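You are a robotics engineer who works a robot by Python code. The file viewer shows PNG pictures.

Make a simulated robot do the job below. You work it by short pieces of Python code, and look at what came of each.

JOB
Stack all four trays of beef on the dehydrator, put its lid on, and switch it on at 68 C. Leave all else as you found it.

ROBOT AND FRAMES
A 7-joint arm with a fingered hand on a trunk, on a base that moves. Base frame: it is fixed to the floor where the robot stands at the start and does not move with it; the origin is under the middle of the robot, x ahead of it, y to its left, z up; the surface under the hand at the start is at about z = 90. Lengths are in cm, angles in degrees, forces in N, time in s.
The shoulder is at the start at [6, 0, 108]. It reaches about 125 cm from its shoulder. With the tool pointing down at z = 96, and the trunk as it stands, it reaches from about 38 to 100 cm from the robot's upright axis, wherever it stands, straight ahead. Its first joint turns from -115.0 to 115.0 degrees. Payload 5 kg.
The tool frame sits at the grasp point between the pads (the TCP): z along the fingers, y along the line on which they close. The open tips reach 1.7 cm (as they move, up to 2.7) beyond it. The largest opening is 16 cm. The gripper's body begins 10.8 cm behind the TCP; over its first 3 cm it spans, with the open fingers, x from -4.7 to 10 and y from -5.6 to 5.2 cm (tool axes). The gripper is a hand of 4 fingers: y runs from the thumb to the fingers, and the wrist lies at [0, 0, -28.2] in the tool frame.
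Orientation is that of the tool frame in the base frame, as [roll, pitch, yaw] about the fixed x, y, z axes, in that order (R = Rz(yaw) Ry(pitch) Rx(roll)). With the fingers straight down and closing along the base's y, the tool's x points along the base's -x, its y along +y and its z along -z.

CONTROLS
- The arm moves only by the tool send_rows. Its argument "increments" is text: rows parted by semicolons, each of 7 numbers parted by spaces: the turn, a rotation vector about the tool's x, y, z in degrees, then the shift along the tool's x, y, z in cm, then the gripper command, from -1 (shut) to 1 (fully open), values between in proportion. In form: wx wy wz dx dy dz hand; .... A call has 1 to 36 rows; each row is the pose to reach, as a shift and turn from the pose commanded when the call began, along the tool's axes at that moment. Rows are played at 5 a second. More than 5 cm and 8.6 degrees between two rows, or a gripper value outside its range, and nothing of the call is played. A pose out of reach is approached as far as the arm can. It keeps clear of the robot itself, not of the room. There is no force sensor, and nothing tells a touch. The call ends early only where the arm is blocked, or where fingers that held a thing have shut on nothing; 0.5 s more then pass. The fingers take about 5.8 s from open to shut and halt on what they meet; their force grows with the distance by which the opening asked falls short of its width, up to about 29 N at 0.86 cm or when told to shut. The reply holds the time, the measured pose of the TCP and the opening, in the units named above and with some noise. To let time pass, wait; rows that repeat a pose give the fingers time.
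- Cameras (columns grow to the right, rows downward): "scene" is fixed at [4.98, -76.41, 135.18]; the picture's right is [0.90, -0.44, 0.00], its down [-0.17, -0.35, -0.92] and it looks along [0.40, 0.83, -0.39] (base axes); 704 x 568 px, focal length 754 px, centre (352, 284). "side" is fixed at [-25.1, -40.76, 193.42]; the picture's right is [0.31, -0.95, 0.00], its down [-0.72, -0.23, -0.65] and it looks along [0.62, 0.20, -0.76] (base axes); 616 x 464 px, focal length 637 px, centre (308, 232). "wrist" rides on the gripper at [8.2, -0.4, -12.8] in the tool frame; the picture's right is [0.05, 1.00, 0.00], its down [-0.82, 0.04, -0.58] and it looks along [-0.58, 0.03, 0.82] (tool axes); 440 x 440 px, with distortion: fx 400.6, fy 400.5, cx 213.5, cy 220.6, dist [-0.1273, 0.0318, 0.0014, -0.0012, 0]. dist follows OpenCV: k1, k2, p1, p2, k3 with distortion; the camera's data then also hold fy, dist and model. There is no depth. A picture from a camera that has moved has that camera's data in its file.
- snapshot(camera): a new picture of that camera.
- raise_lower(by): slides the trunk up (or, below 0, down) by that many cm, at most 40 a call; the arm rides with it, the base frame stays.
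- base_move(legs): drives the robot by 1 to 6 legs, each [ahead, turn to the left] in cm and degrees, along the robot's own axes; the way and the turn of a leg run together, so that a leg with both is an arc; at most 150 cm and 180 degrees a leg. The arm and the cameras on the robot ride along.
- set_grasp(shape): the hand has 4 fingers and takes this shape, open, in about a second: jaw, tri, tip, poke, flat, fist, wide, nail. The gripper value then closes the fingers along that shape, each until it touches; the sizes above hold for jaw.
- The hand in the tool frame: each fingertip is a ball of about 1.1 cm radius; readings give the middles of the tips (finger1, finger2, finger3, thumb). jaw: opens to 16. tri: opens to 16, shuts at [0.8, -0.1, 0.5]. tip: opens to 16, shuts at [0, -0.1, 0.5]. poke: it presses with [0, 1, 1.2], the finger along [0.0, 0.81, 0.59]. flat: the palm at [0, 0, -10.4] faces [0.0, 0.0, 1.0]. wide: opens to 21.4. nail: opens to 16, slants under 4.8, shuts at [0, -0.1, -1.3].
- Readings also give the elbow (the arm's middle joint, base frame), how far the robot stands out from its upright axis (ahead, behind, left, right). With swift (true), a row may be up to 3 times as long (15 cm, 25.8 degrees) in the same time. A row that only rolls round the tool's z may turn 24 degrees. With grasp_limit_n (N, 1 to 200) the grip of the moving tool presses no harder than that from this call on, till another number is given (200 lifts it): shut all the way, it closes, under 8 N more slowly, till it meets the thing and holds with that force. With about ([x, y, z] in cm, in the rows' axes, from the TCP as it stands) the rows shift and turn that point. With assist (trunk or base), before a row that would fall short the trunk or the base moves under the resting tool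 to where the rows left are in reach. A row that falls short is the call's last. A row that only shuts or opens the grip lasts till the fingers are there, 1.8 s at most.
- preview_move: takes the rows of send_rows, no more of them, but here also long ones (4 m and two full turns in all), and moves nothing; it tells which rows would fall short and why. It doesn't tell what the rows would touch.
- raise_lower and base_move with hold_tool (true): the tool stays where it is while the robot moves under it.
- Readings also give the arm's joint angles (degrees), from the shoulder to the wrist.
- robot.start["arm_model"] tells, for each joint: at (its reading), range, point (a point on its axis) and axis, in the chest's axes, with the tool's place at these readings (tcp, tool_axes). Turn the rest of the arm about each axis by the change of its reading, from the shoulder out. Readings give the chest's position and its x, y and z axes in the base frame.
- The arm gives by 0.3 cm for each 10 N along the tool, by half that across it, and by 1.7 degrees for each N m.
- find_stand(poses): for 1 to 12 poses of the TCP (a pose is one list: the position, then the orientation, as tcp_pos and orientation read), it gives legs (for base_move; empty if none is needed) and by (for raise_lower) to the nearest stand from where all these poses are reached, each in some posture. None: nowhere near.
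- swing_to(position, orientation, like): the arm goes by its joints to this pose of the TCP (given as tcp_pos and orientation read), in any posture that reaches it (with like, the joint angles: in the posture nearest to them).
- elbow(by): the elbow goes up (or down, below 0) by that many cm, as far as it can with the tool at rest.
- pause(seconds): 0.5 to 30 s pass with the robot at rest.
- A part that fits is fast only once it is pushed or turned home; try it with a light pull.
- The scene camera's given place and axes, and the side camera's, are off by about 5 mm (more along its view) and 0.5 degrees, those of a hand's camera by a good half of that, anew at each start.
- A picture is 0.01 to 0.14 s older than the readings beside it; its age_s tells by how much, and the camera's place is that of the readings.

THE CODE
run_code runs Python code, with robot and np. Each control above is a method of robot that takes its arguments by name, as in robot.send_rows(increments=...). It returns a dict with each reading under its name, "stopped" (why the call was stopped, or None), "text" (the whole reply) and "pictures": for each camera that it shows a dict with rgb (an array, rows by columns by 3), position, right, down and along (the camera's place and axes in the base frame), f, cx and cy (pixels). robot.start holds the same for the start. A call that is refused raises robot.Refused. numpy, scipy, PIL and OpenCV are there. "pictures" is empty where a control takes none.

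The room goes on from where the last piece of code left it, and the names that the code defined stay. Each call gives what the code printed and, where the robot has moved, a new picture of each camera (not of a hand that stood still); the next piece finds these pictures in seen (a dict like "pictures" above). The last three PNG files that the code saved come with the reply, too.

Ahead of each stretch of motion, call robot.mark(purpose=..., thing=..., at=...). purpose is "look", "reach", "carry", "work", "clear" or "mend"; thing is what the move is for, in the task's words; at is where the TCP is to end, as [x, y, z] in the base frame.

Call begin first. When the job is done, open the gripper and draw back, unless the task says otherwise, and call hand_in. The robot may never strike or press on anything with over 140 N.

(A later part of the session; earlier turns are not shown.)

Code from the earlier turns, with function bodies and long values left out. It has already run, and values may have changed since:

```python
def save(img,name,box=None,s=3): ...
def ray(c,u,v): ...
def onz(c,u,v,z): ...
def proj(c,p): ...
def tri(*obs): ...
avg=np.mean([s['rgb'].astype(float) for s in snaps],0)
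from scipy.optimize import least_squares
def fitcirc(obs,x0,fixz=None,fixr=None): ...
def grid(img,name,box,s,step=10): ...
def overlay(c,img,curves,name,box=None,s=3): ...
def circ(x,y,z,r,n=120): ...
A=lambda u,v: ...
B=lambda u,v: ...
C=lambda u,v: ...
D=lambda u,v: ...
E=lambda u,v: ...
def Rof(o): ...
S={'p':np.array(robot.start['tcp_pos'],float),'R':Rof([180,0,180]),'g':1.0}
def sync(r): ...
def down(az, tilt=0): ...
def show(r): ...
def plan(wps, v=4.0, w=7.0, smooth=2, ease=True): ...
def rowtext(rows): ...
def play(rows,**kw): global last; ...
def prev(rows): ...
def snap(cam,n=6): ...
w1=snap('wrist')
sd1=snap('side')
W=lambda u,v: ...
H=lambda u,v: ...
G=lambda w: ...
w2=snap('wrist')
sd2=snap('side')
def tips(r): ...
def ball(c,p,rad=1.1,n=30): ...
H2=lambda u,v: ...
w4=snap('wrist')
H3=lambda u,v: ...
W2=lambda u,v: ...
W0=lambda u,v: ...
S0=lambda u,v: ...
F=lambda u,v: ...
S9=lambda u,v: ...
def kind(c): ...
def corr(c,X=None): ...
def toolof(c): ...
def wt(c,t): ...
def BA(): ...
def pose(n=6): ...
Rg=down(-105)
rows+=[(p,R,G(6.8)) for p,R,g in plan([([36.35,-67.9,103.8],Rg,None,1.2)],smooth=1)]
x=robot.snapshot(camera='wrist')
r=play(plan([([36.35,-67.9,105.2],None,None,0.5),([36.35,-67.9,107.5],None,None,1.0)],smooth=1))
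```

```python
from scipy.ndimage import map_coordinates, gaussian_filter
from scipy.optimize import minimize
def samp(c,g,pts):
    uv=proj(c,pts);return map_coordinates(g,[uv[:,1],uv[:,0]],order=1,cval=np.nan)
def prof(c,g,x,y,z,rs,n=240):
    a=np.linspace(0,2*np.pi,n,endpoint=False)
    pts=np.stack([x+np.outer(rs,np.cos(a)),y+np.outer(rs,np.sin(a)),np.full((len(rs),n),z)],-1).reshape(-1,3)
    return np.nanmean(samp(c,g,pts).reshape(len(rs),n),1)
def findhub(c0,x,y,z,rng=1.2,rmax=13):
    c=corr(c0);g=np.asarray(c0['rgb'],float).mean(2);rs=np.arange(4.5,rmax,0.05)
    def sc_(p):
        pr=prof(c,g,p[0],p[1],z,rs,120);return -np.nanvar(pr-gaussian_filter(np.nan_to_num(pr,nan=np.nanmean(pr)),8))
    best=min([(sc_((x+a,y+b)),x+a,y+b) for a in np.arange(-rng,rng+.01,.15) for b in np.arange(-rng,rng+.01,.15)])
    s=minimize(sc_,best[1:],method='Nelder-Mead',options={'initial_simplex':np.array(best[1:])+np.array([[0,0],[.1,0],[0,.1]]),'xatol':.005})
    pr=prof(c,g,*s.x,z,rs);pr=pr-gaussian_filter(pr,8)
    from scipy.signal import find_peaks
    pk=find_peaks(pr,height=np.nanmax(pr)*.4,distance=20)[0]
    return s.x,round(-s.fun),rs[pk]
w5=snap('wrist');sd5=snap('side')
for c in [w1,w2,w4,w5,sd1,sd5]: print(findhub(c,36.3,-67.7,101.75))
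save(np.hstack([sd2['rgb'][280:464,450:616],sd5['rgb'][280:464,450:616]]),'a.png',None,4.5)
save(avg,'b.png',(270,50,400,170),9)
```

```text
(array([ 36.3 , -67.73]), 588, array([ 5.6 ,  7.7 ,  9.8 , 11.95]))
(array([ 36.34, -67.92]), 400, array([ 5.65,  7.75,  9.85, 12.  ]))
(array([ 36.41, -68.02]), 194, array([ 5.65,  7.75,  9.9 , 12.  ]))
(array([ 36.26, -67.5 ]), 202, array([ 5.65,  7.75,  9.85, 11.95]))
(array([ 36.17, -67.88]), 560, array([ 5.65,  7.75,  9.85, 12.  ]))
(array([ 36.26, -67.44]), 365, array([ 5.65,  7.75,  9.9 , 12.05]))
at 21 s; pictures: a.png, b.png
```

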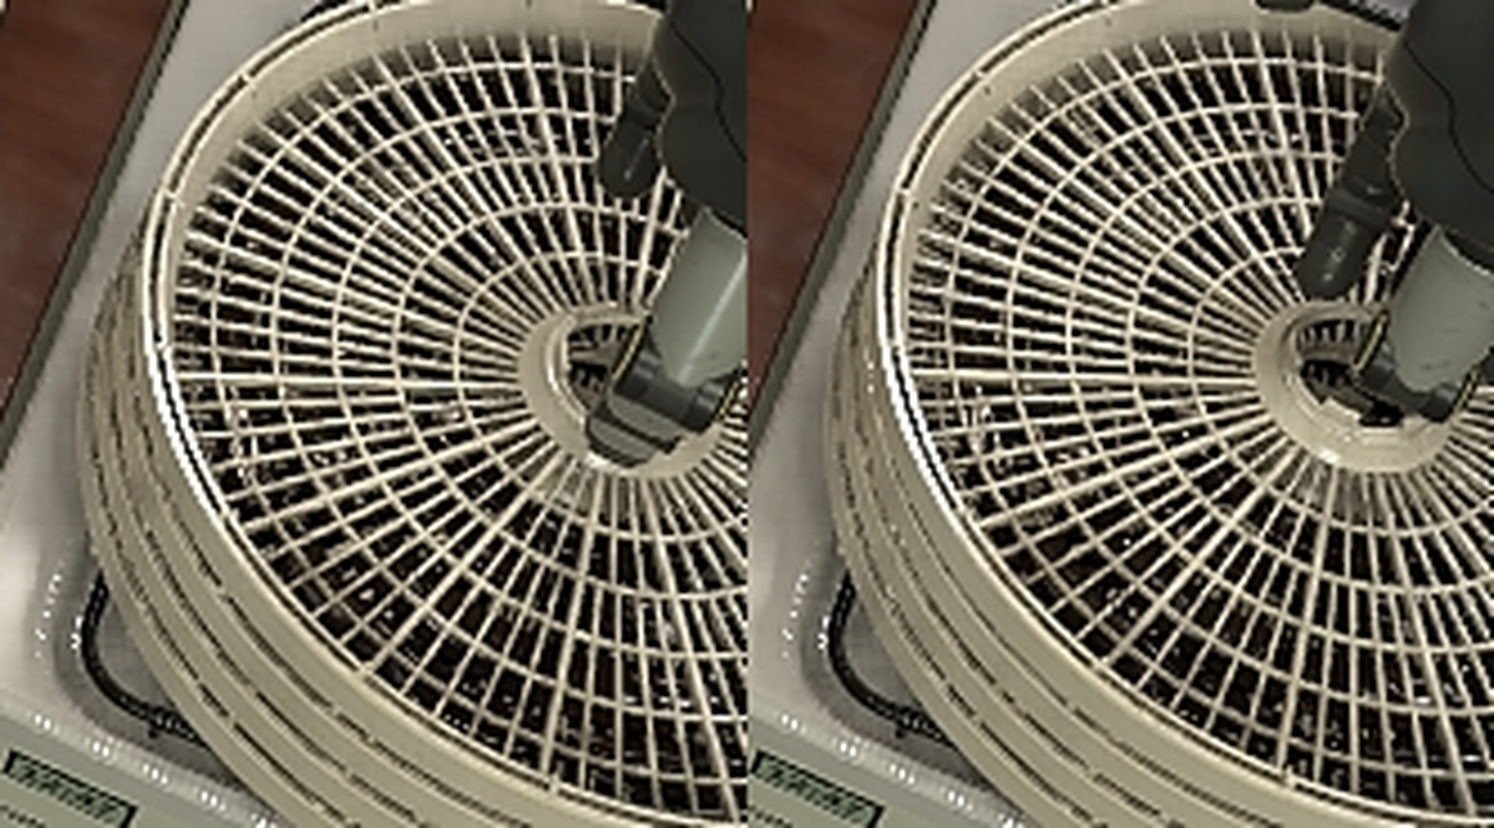

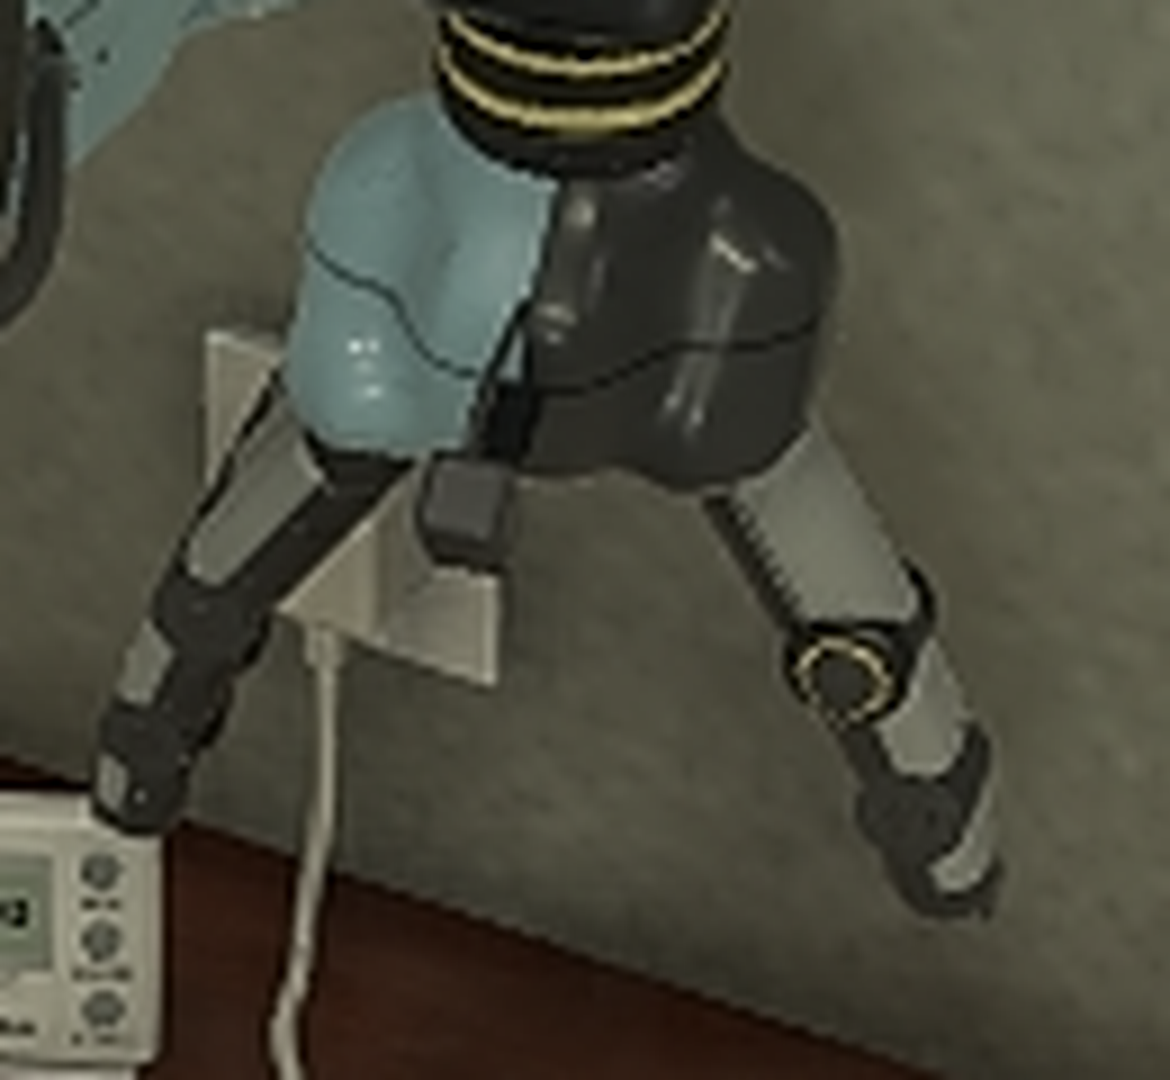

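```python
ey=Rg.apply([0,1,0]);hub=np.array([36.26,-67.47,0])
tg=hub+9.6*ey
robot.mark(purpose='mend',thing='top tray of beef',at=[tg[0],tg[1],102.7])
S['g']=-1
rows=[(p,R,G(3*(i+1)*0.2)) for i,(p,R,g) in enumerate(plan([(tg+[0,0,108],Rg,None,3)],smooth=1))]
r=play(rows)
r=robot.set_grasp(shape='wide');S['g']=1;print(r['fingertips'],r['grip_width'])
GW=lambda w:2*w/21.4-1
r=play(plan([(tg+[0,0,106.3],Rg,GW(16.4),1)],smooth=1));show(r)
w6=snap('wrist');sd6=snap('side')
save(w6['rgb'],'a.png',None,2.5)
```

```text
[[2.99, 11.68, -1.02], [0.1, 11.67, -1.09], [-2.99, 11.14, -0.69], [-0.02, -11.49, -1.15]] 17.96
stopped : None
time_s : 25.3
tcp_pos : [45.4, -69.87, 106.44]
orientation : [179.9, -0.1, 75.0]
grip_width : 17.04
fingertips : [[2.99, 9.44, 0.36], [0.0, 9.45, 0.32], [-3.03, 9.3, 0.36], [0.03, -9.68, 0.15]]
joint angles : [33.2, 49.0, -54.2, 68.1, 38.5, 80.4, -68.0]
elbow : [37.13, -24.39, 138.83]
robot x, y, heading : [0.25, 0.42, -0.0]
chest position : [-0.08, -0.06, 108.01]
at 25 s; pictures: scene, wrist, side, a.png
```

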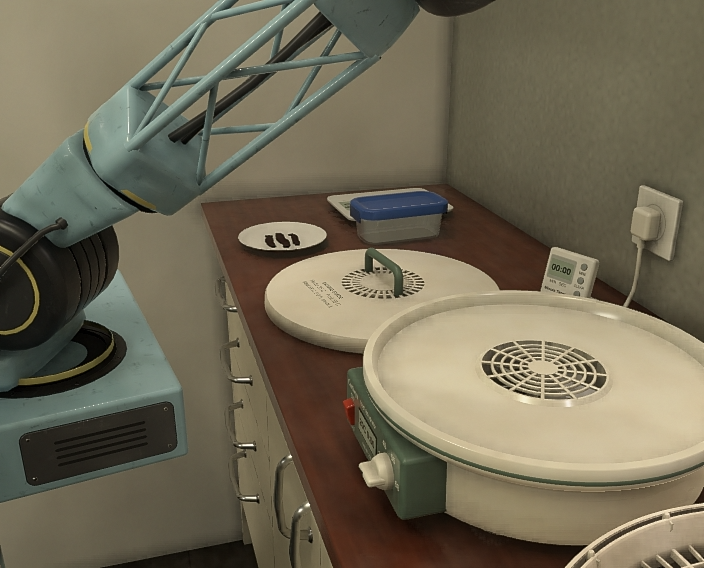

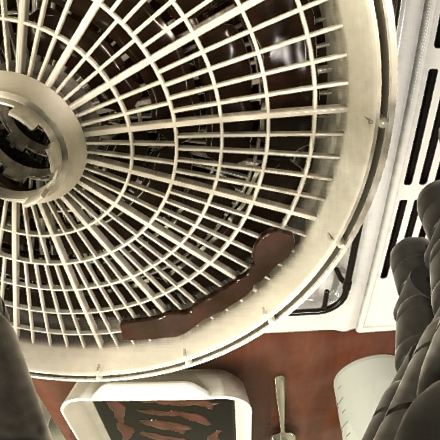

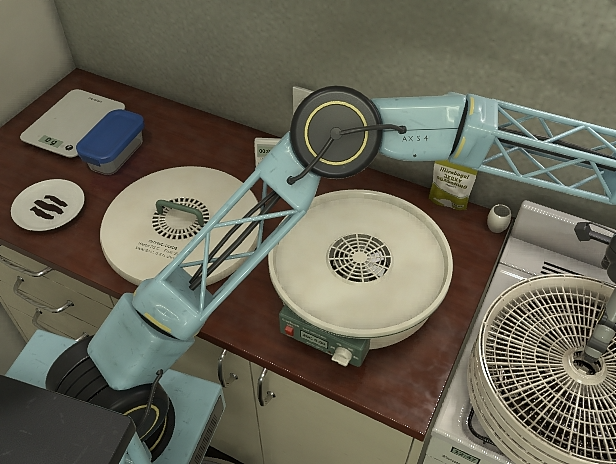

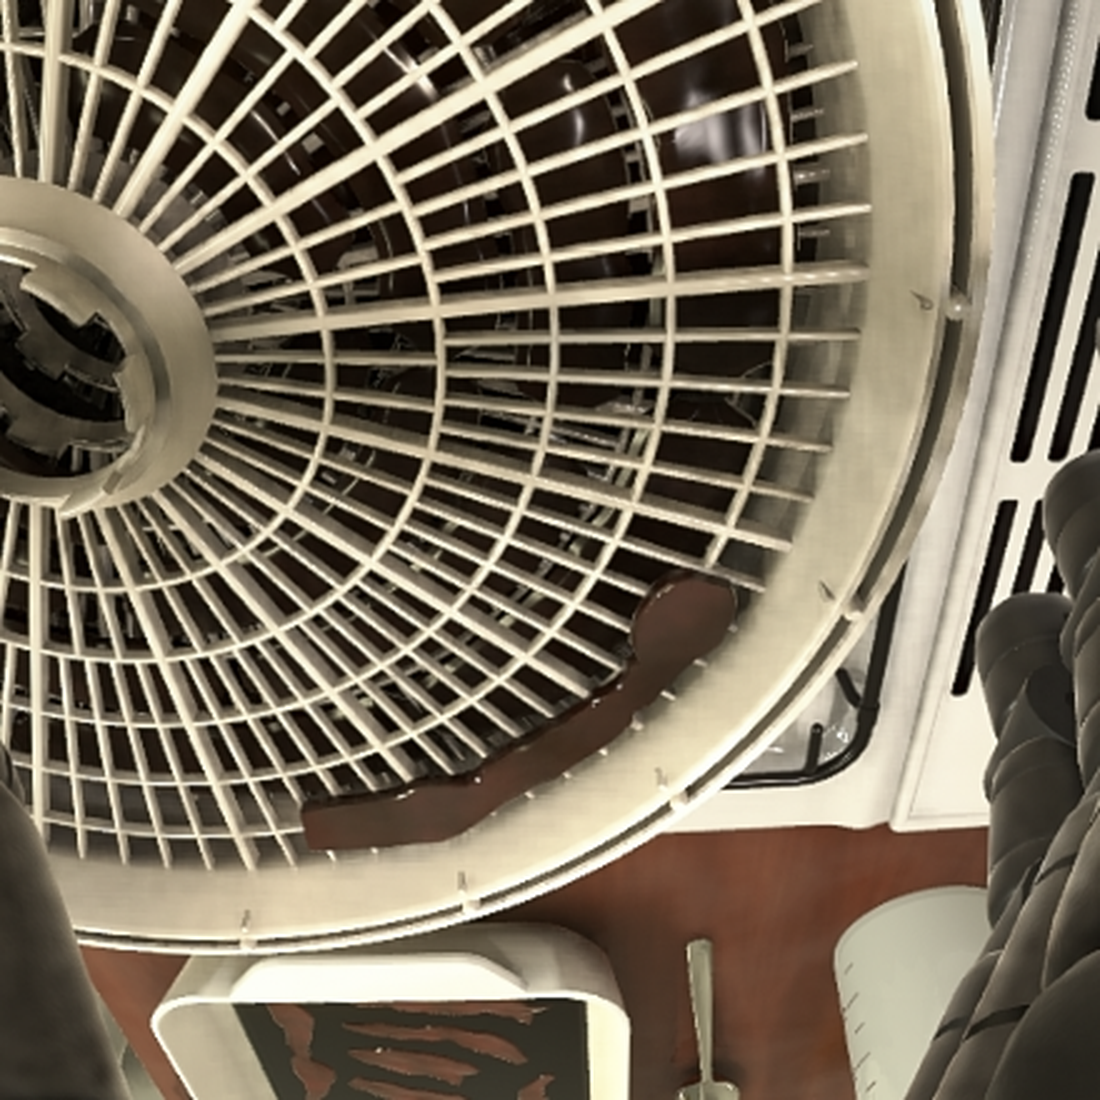

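```python
print(findhub(w6,36.3,-67.5,101.75,0.6),pose(),S['p'])
for z in [104.0,102.5]:
    r=play(plan([(tg+[0,0,z],Rg,None,1.0)],smooth=0));p=pose();print(z,p,r['orientation'],r['fingertips'])
    if p[2]-z>0.25: break
```

```text
(array([ 36.33, -67.36]), 890, array([ 5.6 ,  7.75,  9.85, 12.  ])) [ 45.35 -69.61 106.38] [ 45.53 -69.95 106.3 ]
104.0 [ 45.39 -69.68 103.99] [179.9, -0.1, 75.0] [[3.0, 9.18, 0.53], [-0.06, 9.31, 0.52], [-3.1, 9.28, 0.5], [0.0, -9.51, 0.3]]
102.5 [ 45.39 -69.77 102.49] [179.9, -0.1, 75.0] [[3.0, 9.18, 0.53], [-0.06, 9.31, 0.52], [-3.1, 9.28, 0.5], [0.0, -9.51, 0.3]]
at 27 s; pictures: scene, wrist, side
```

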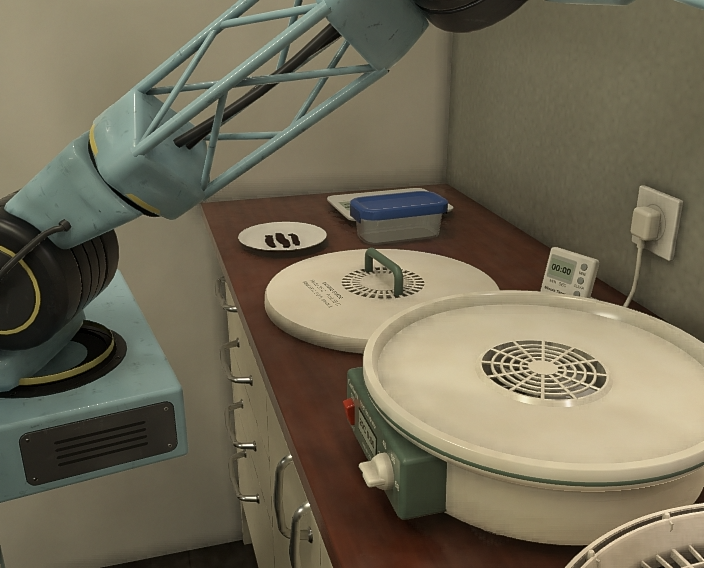

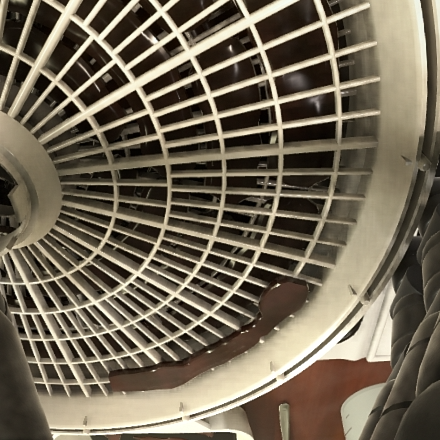

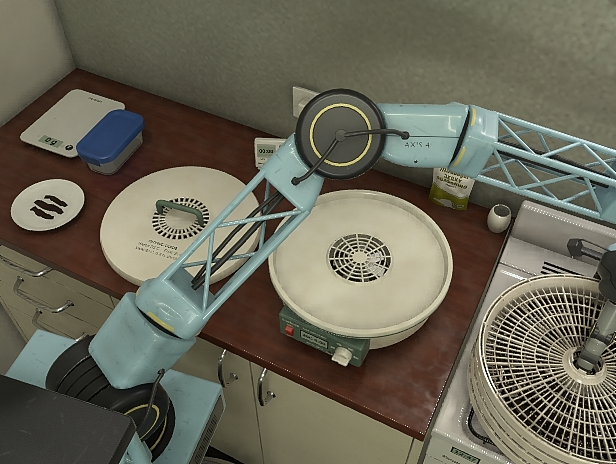

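```python
r=play([(S['p'],S['R'],-1)]);show(r);print(pose())
w7=snap('wrist');print(findhub(w7,36.3,-67.5,101.75,0.9))
```

```text
stopped : None
time_s : 28.9
tcp_pos : [45.32, -69.9, 102.4]
orientation : [179.9, 0.1, 75.0]
grip_width : 14.32
fingertips : [[3.0, 8.06, 0.74], [0.05, 8.19, 0.66], [-3.0, 8.06, 0.75], [0.03, -8.22, 0.48]]
joint angles : [32.7, 50.7, -54.0, 70.7, 40.0, 77.3, -69.2]
elbow : [38.35, -24.53, 137.7]
robot x, y, heading : [0.25, 0.42, -0.0]
chest position : [-0.09, -0.06, 108.03]
[ 45.35 -69.77 102.48]
(array([ 36.16, -67.41]), 792, array([ 5.55,  7.65,  9.8 , 11.9 ]))
at 29 s; pictures: scene, wrist, side
```

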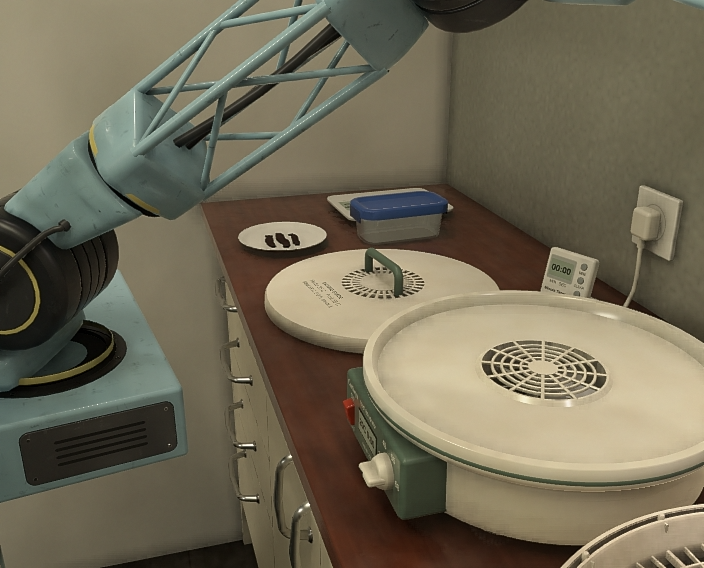

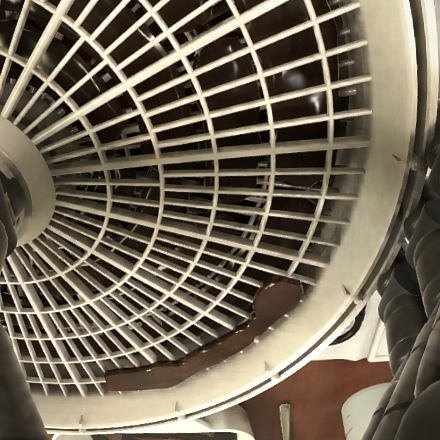

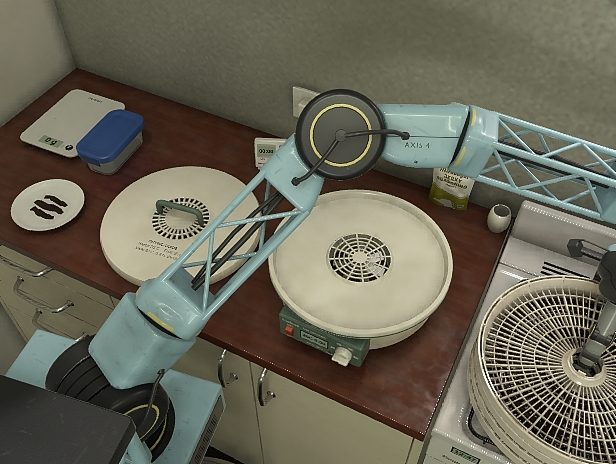

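```python
robot.mark(purpose='carry',thing='top tray of beef',at=[57.8,-29.4,102.5])
r=play(plan([(tg+[0,0,105],Rg,None,0.8)],smooth=1));show(r);p=pose();print(p)
w8=snap('wrist');print(findhub(w8,36.3,-67.5,101.65+p[2]-102.48,0.9))
```

```text
stopped : None
time_s : 30.3
tcp_pos : [45.46, -69.96, 105.08]
orientation : [179.4, 0.0, 75.0]
grip_width : 14.29
fingertips : [[3.0, 8.06, 0.74], [0.05, 8.19, 0.66], [-3.0, 8.06, 0.75], [0.03, -8.22, 0.48]]
joint angles : [33.0, 49.4, -54.0, 69.2, 39.2, 79.1, -68.5]
elbow : [37.0, -24.55, 138.46]
robot x, y, heading : [0.25, 0.42, -0.0]
chest position : [-0.07, -0.08, 108.03]
[ 45.39 -69.8  105.12]
(array([ 36.21, -67.47]), 665, array([ 5.55,  7.65,  9.75, 11.9 ]))
at 30 s; pictures: scene, wrist, side
```

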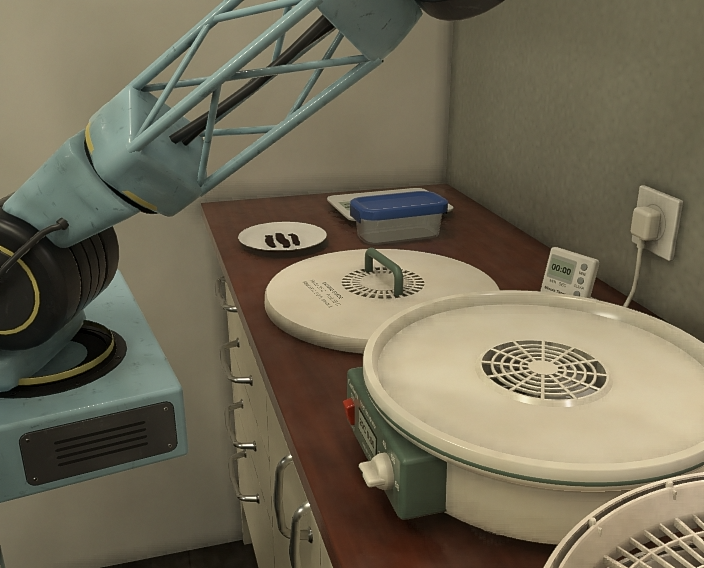

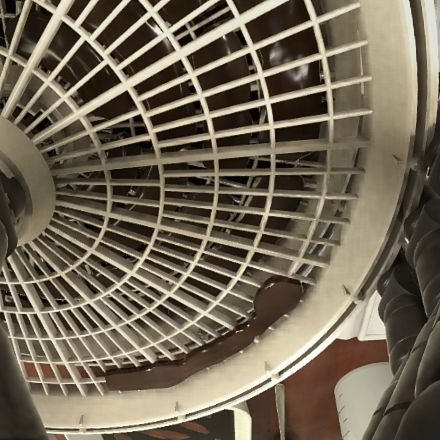

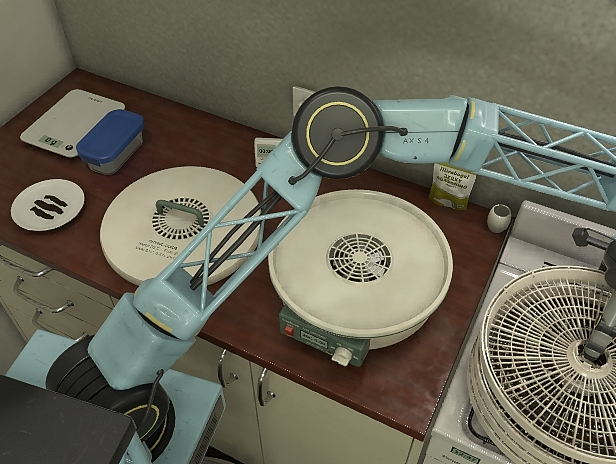

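```python
base=np.array([48.58,-26.98,0]);off=np.array([9.32,-2.48,0])
t2=base+off
rows=plan([(tg+[0,0,107],Rg,None,1.5),(tg+(t2-tg)*.1+[0,0,107.5],None,None,2.2),(tg+(t2-tg)*.9+[0,0,107],None,None,3.5),(t2+[0,0,106],None,None,2),(t2+[0,0,104.6],None,None,1)],smooth=3)
r=play(rows);show(r);p=pose();print(p)
w9=snap('wrist');sd9=snap('side');sc9=snap('scene')
zf=101.6+p[2]-102.48
print(findhub(w9,48.6,-27,zf,0.9),findhub(sd9,48.6,-27,zf,0.9))
cv=[circ(48.58,-26.98,zf+1.8,16.53),circ(48.58,-26.98,100.4,17.1)]
overlay(corr(sc9),sc9['rgb'],cv,'a.png',(340,220,704,568),4)
overlay(corr(sd9),sd9['rgb'],cv,'b.png',(255,155,465,385),6)
```

```text
stopped : None
time_s : 34.8
tcp_pos : [57.82, -29.39, 104.71]
orientation : [179.9, -0.1, 75.0]
grip_width : 14.28
fingertips : [[3.0, 8.06, 0.74], [0.05, 8.19, 0.66], [-3.0, 8.06, 0.75], [0.03, -8.22, 0.48]]
joint angles : [-19.9, 30.5, -65.4, 106.4, 31.2, 63.6, -42.2]
elbow : [32.54, 5.32, 150.29]
robot x, y, heading : [0.25, 0.42, -0.0]
chest position : [-0.06, -0.06, 107.98]
[ 57.83 -29.31 104.57]
(array([ 48.55, -27.03]), 218, array([ 5.6 ,  7.7 ,  9.85, 12.  ])) (array([ 48.58, -26.91]), 42, array([ 5.7 ,  7.8 ,  9.9 , 12.05]))
at 35 s; pictures: scene, wrist, side, a.png, b.png
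```

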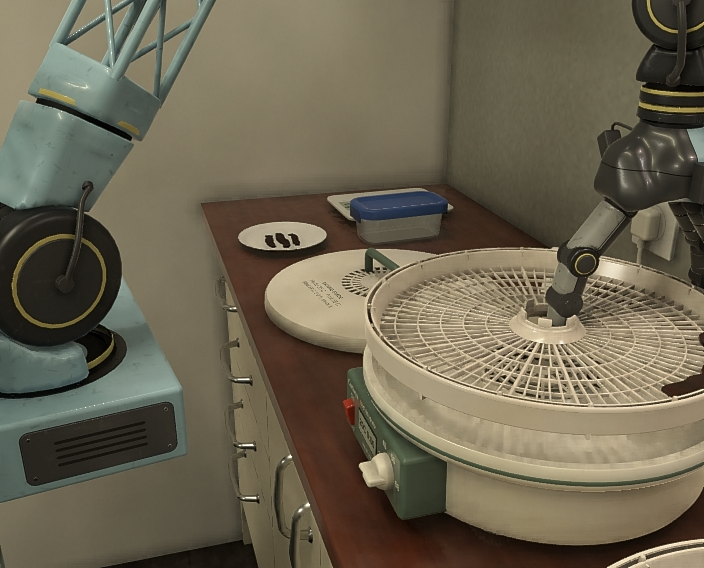

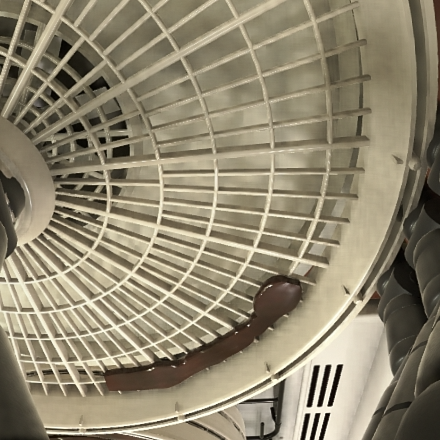

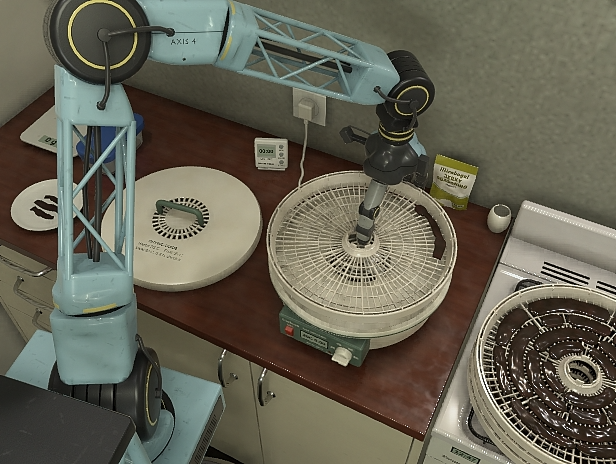

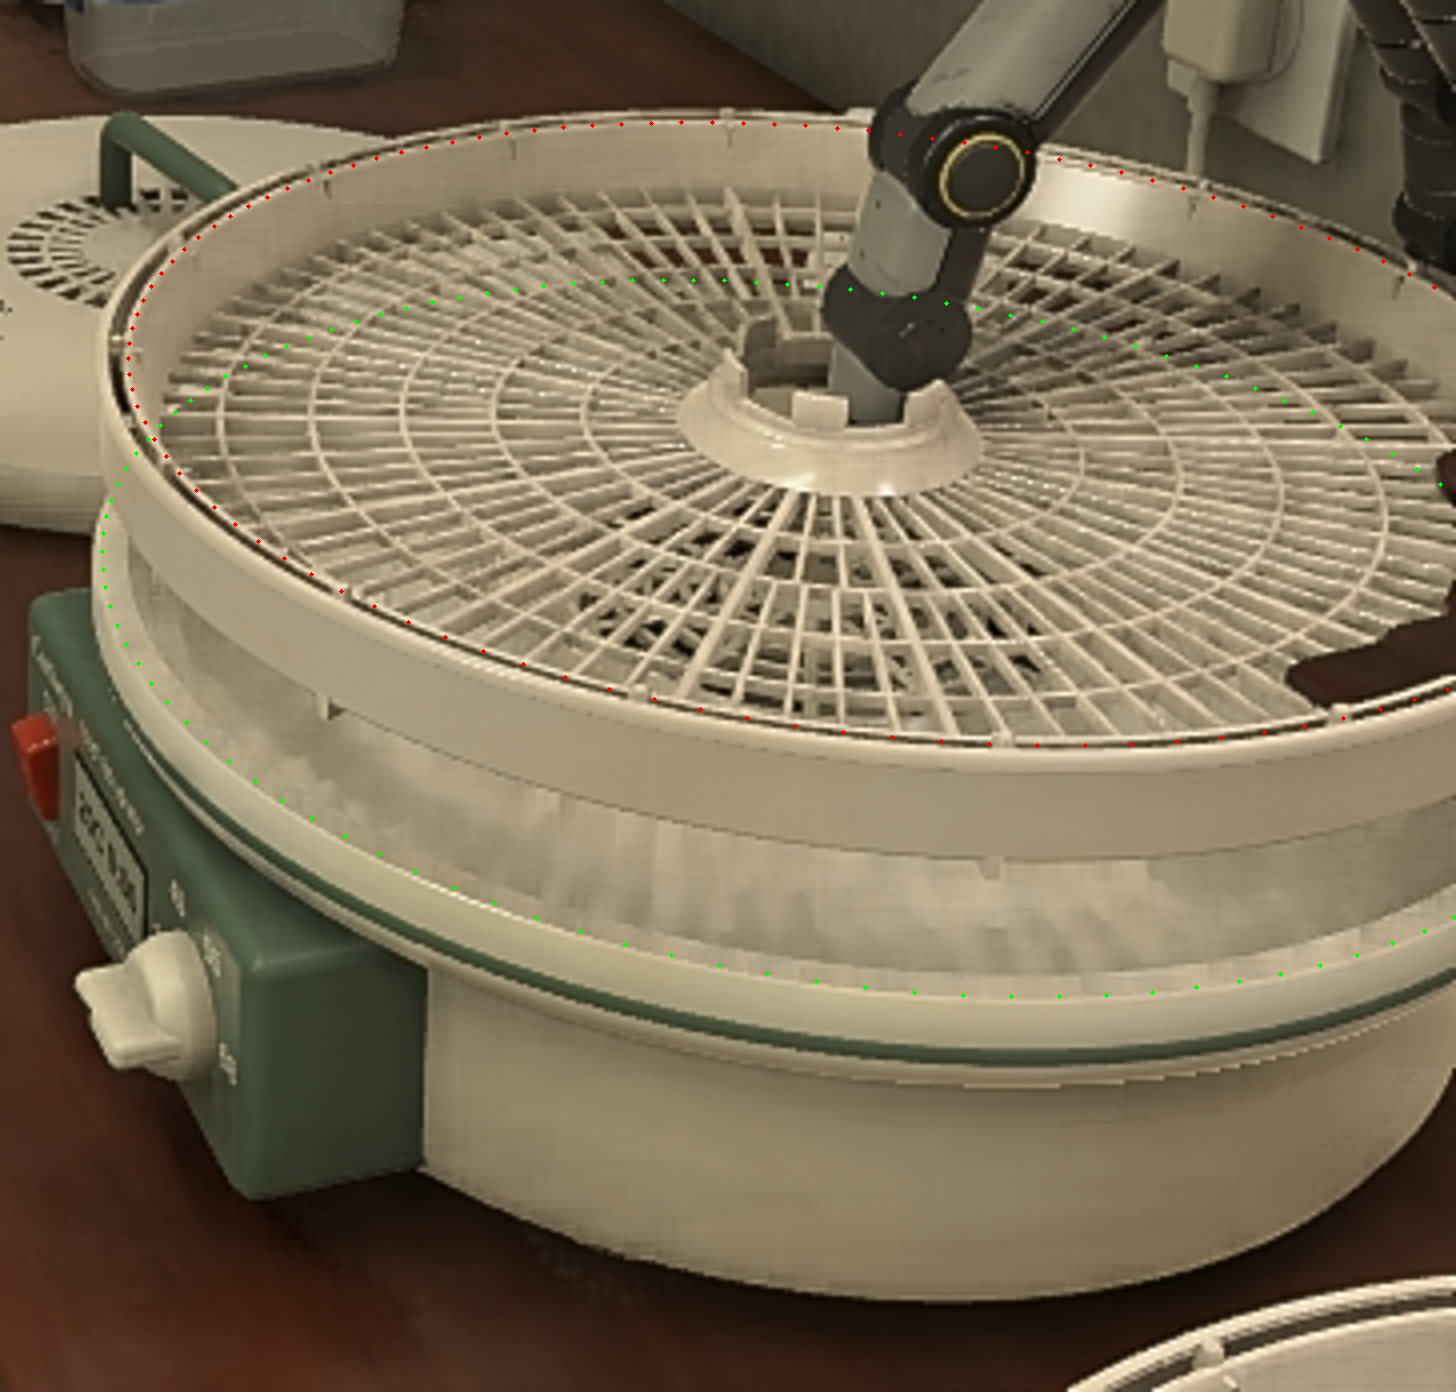

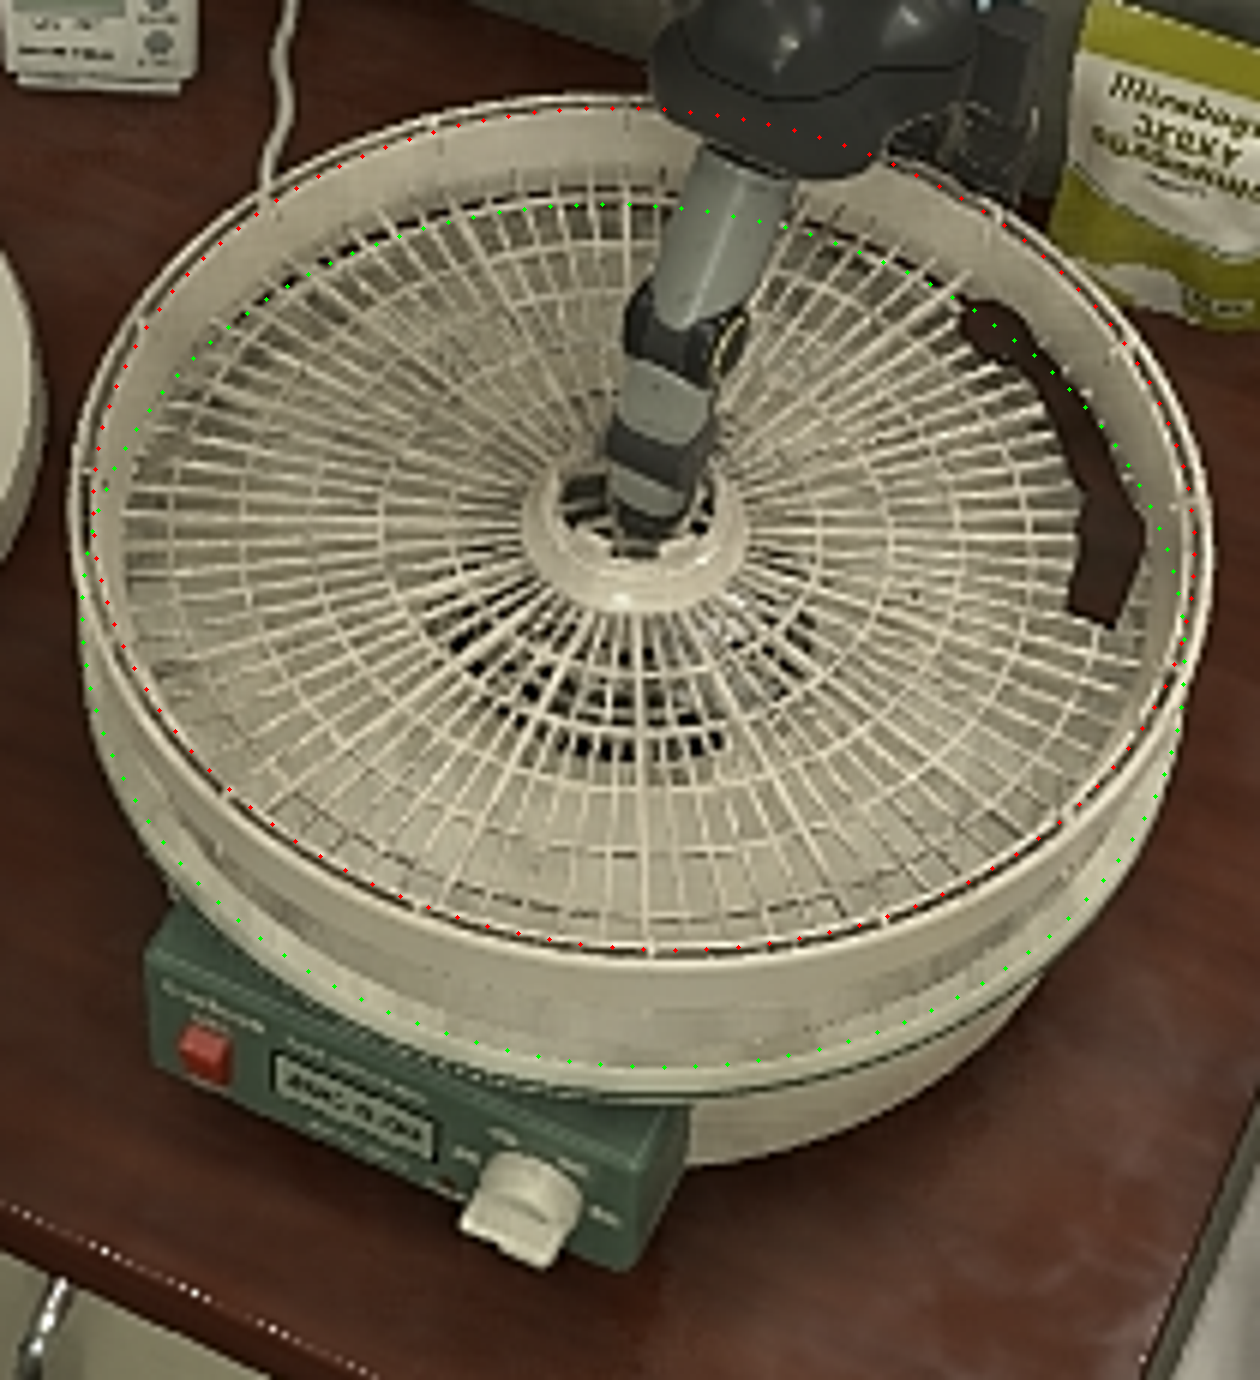

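```python
def zat(c,u,v,cx,cy,R,z0=102):
    c=corr(c);return least_squares(lambda z:np.hypot(*(onz(c,u,v,z[0])[:2]-[cx,cy]))-R,[z0]).x[0]
for u,v in [(1060,860),(600,800),(1060,770),(600,708),(1060,998)]:print(zat(sc9,340+u/4-.5,220+v/4-.5,48.58,-26.98,17.05))
r=play(plan([(t2+[0,0,102.3],None,None,0.7)],smooth=1));show(r);print(pose())
sc10=snap('scene');save(sc10['rgb'],'a.png',(340,220,704,568),4)
```

```text
103.38354669529474
103.38870259128359
105.30450382008193
105.35642838308517
100.32904738250993
stopped : None
time_s : 36.2
tcp_pos : [57.8, -29.3, 102.45]
orientation : [179.9, -0.1, 75.0]
grip_width : 14.28
fingertips : [[3.0, 8.06, 0.74], [0.05, 8.19, 0.66], [-3.0, 8.06, 0.75], [0.03, -8.22, 0.48]]
joint angles : [-18.7, 31.6, -63.7, 107.8, 32.6, 61.3, -43.2]
elbow : [33.61, 5.1, 149.47]
robot x, y, heading : [0.25, 0.42, -0.0]
chest position : [-0.07, -0.04, 107.98]
[ 57.82 -29.18 102.28]
at 36 s; pictures: scene, wrist, side, a.png
```

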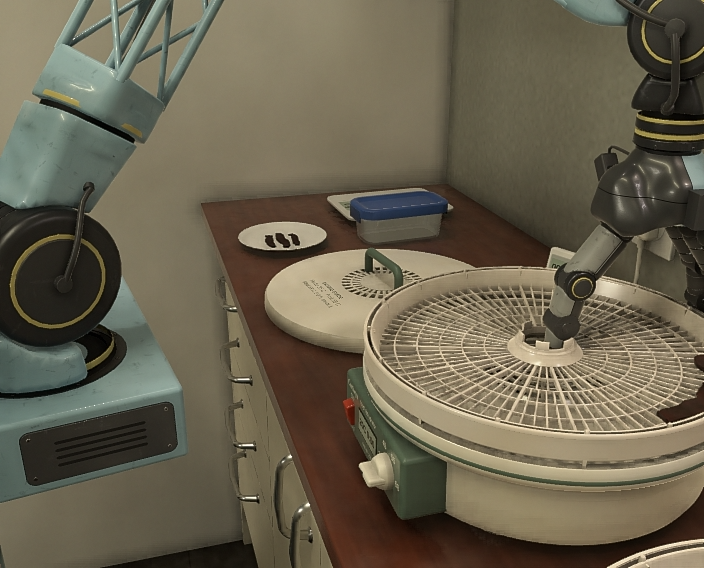

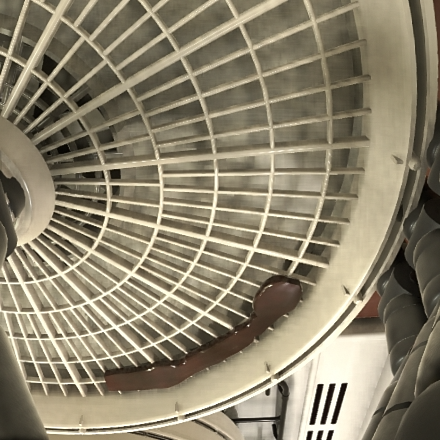

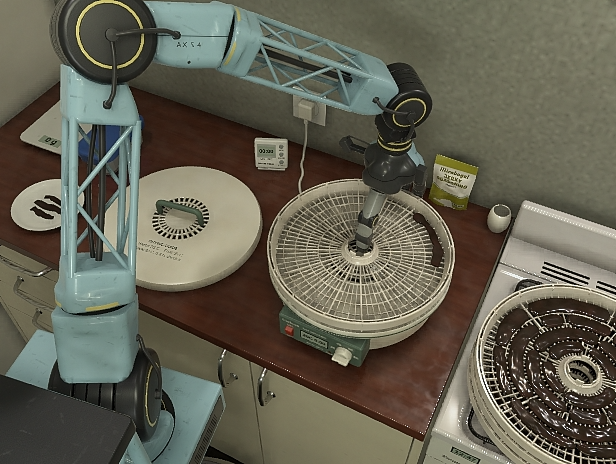

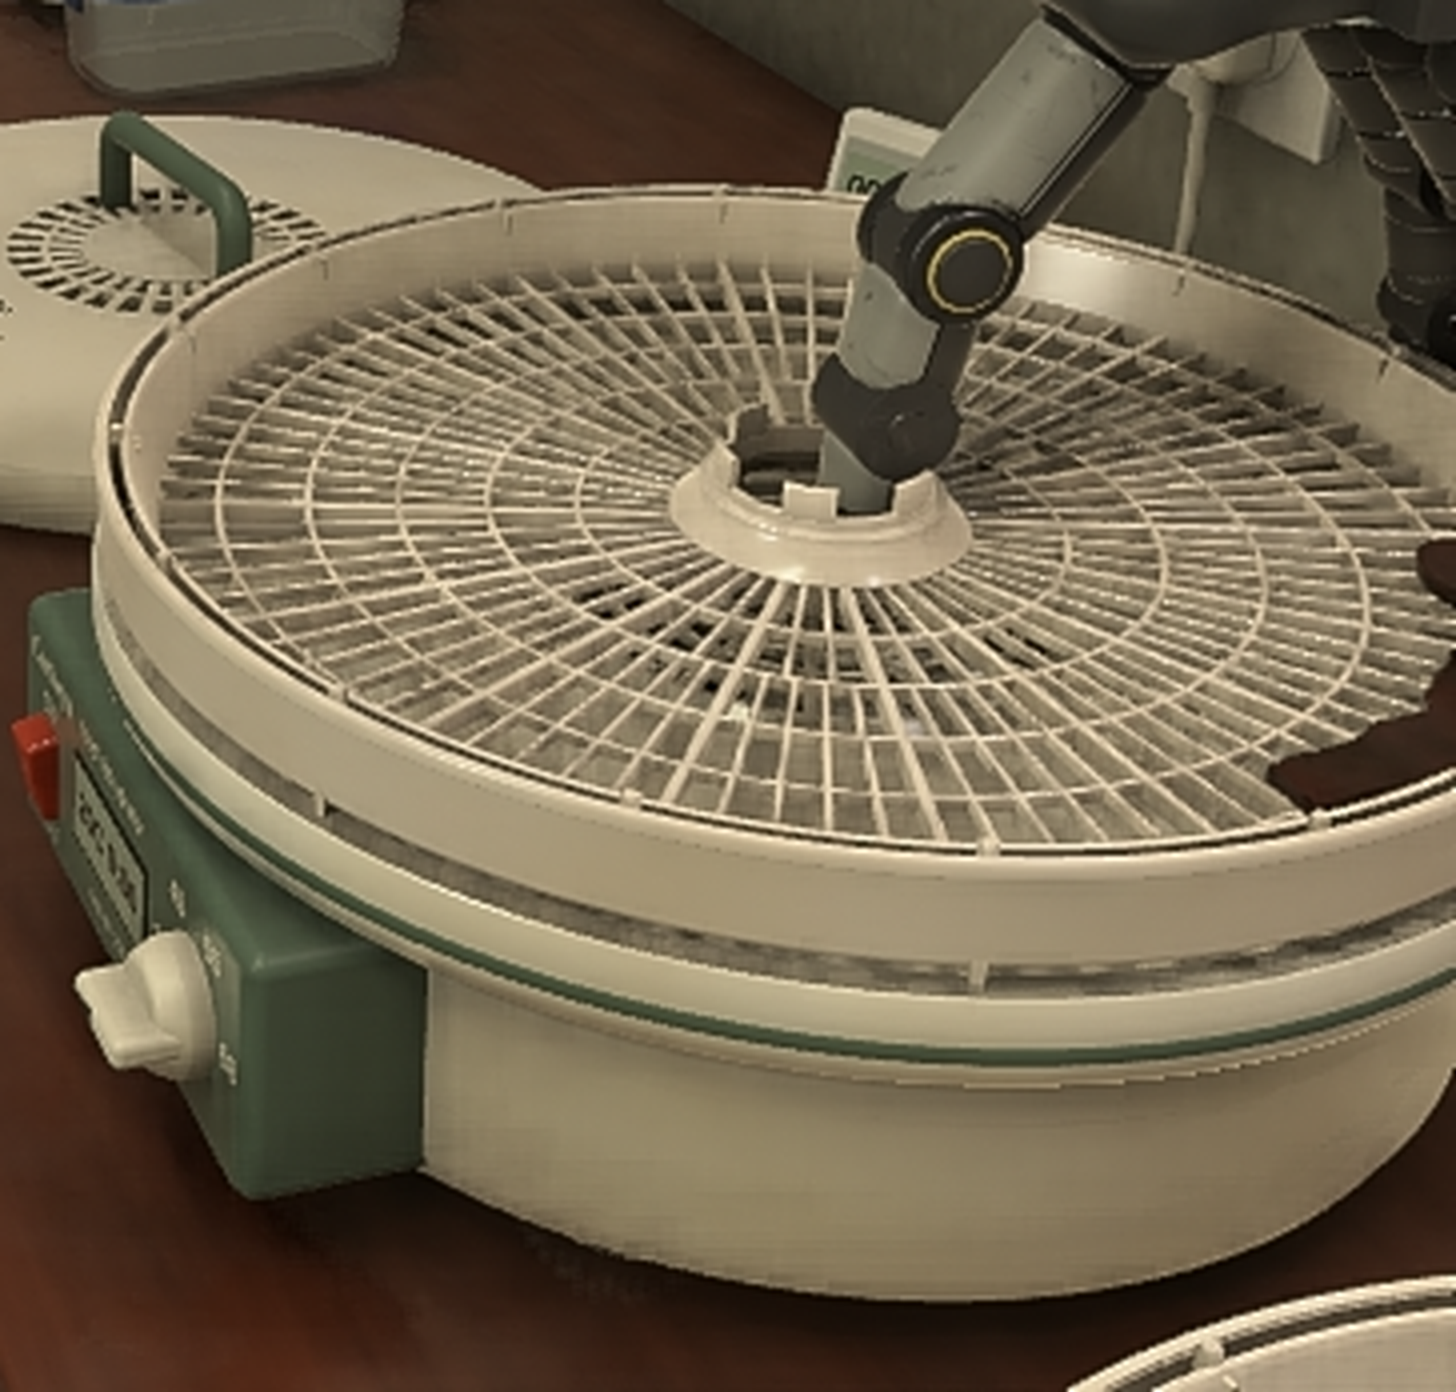

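```python
sd10=snap('side')
save(sc10['rgb'],'a.png',(590,520,704,568),10)
save(sd10['rgb'],'b.png',(455,270,616,464),7)
save(w1['rgb'],'c.png',(40,0,340,80),5)
```

```text
at 36 s; pictures: a.png, b.png, c.png
```

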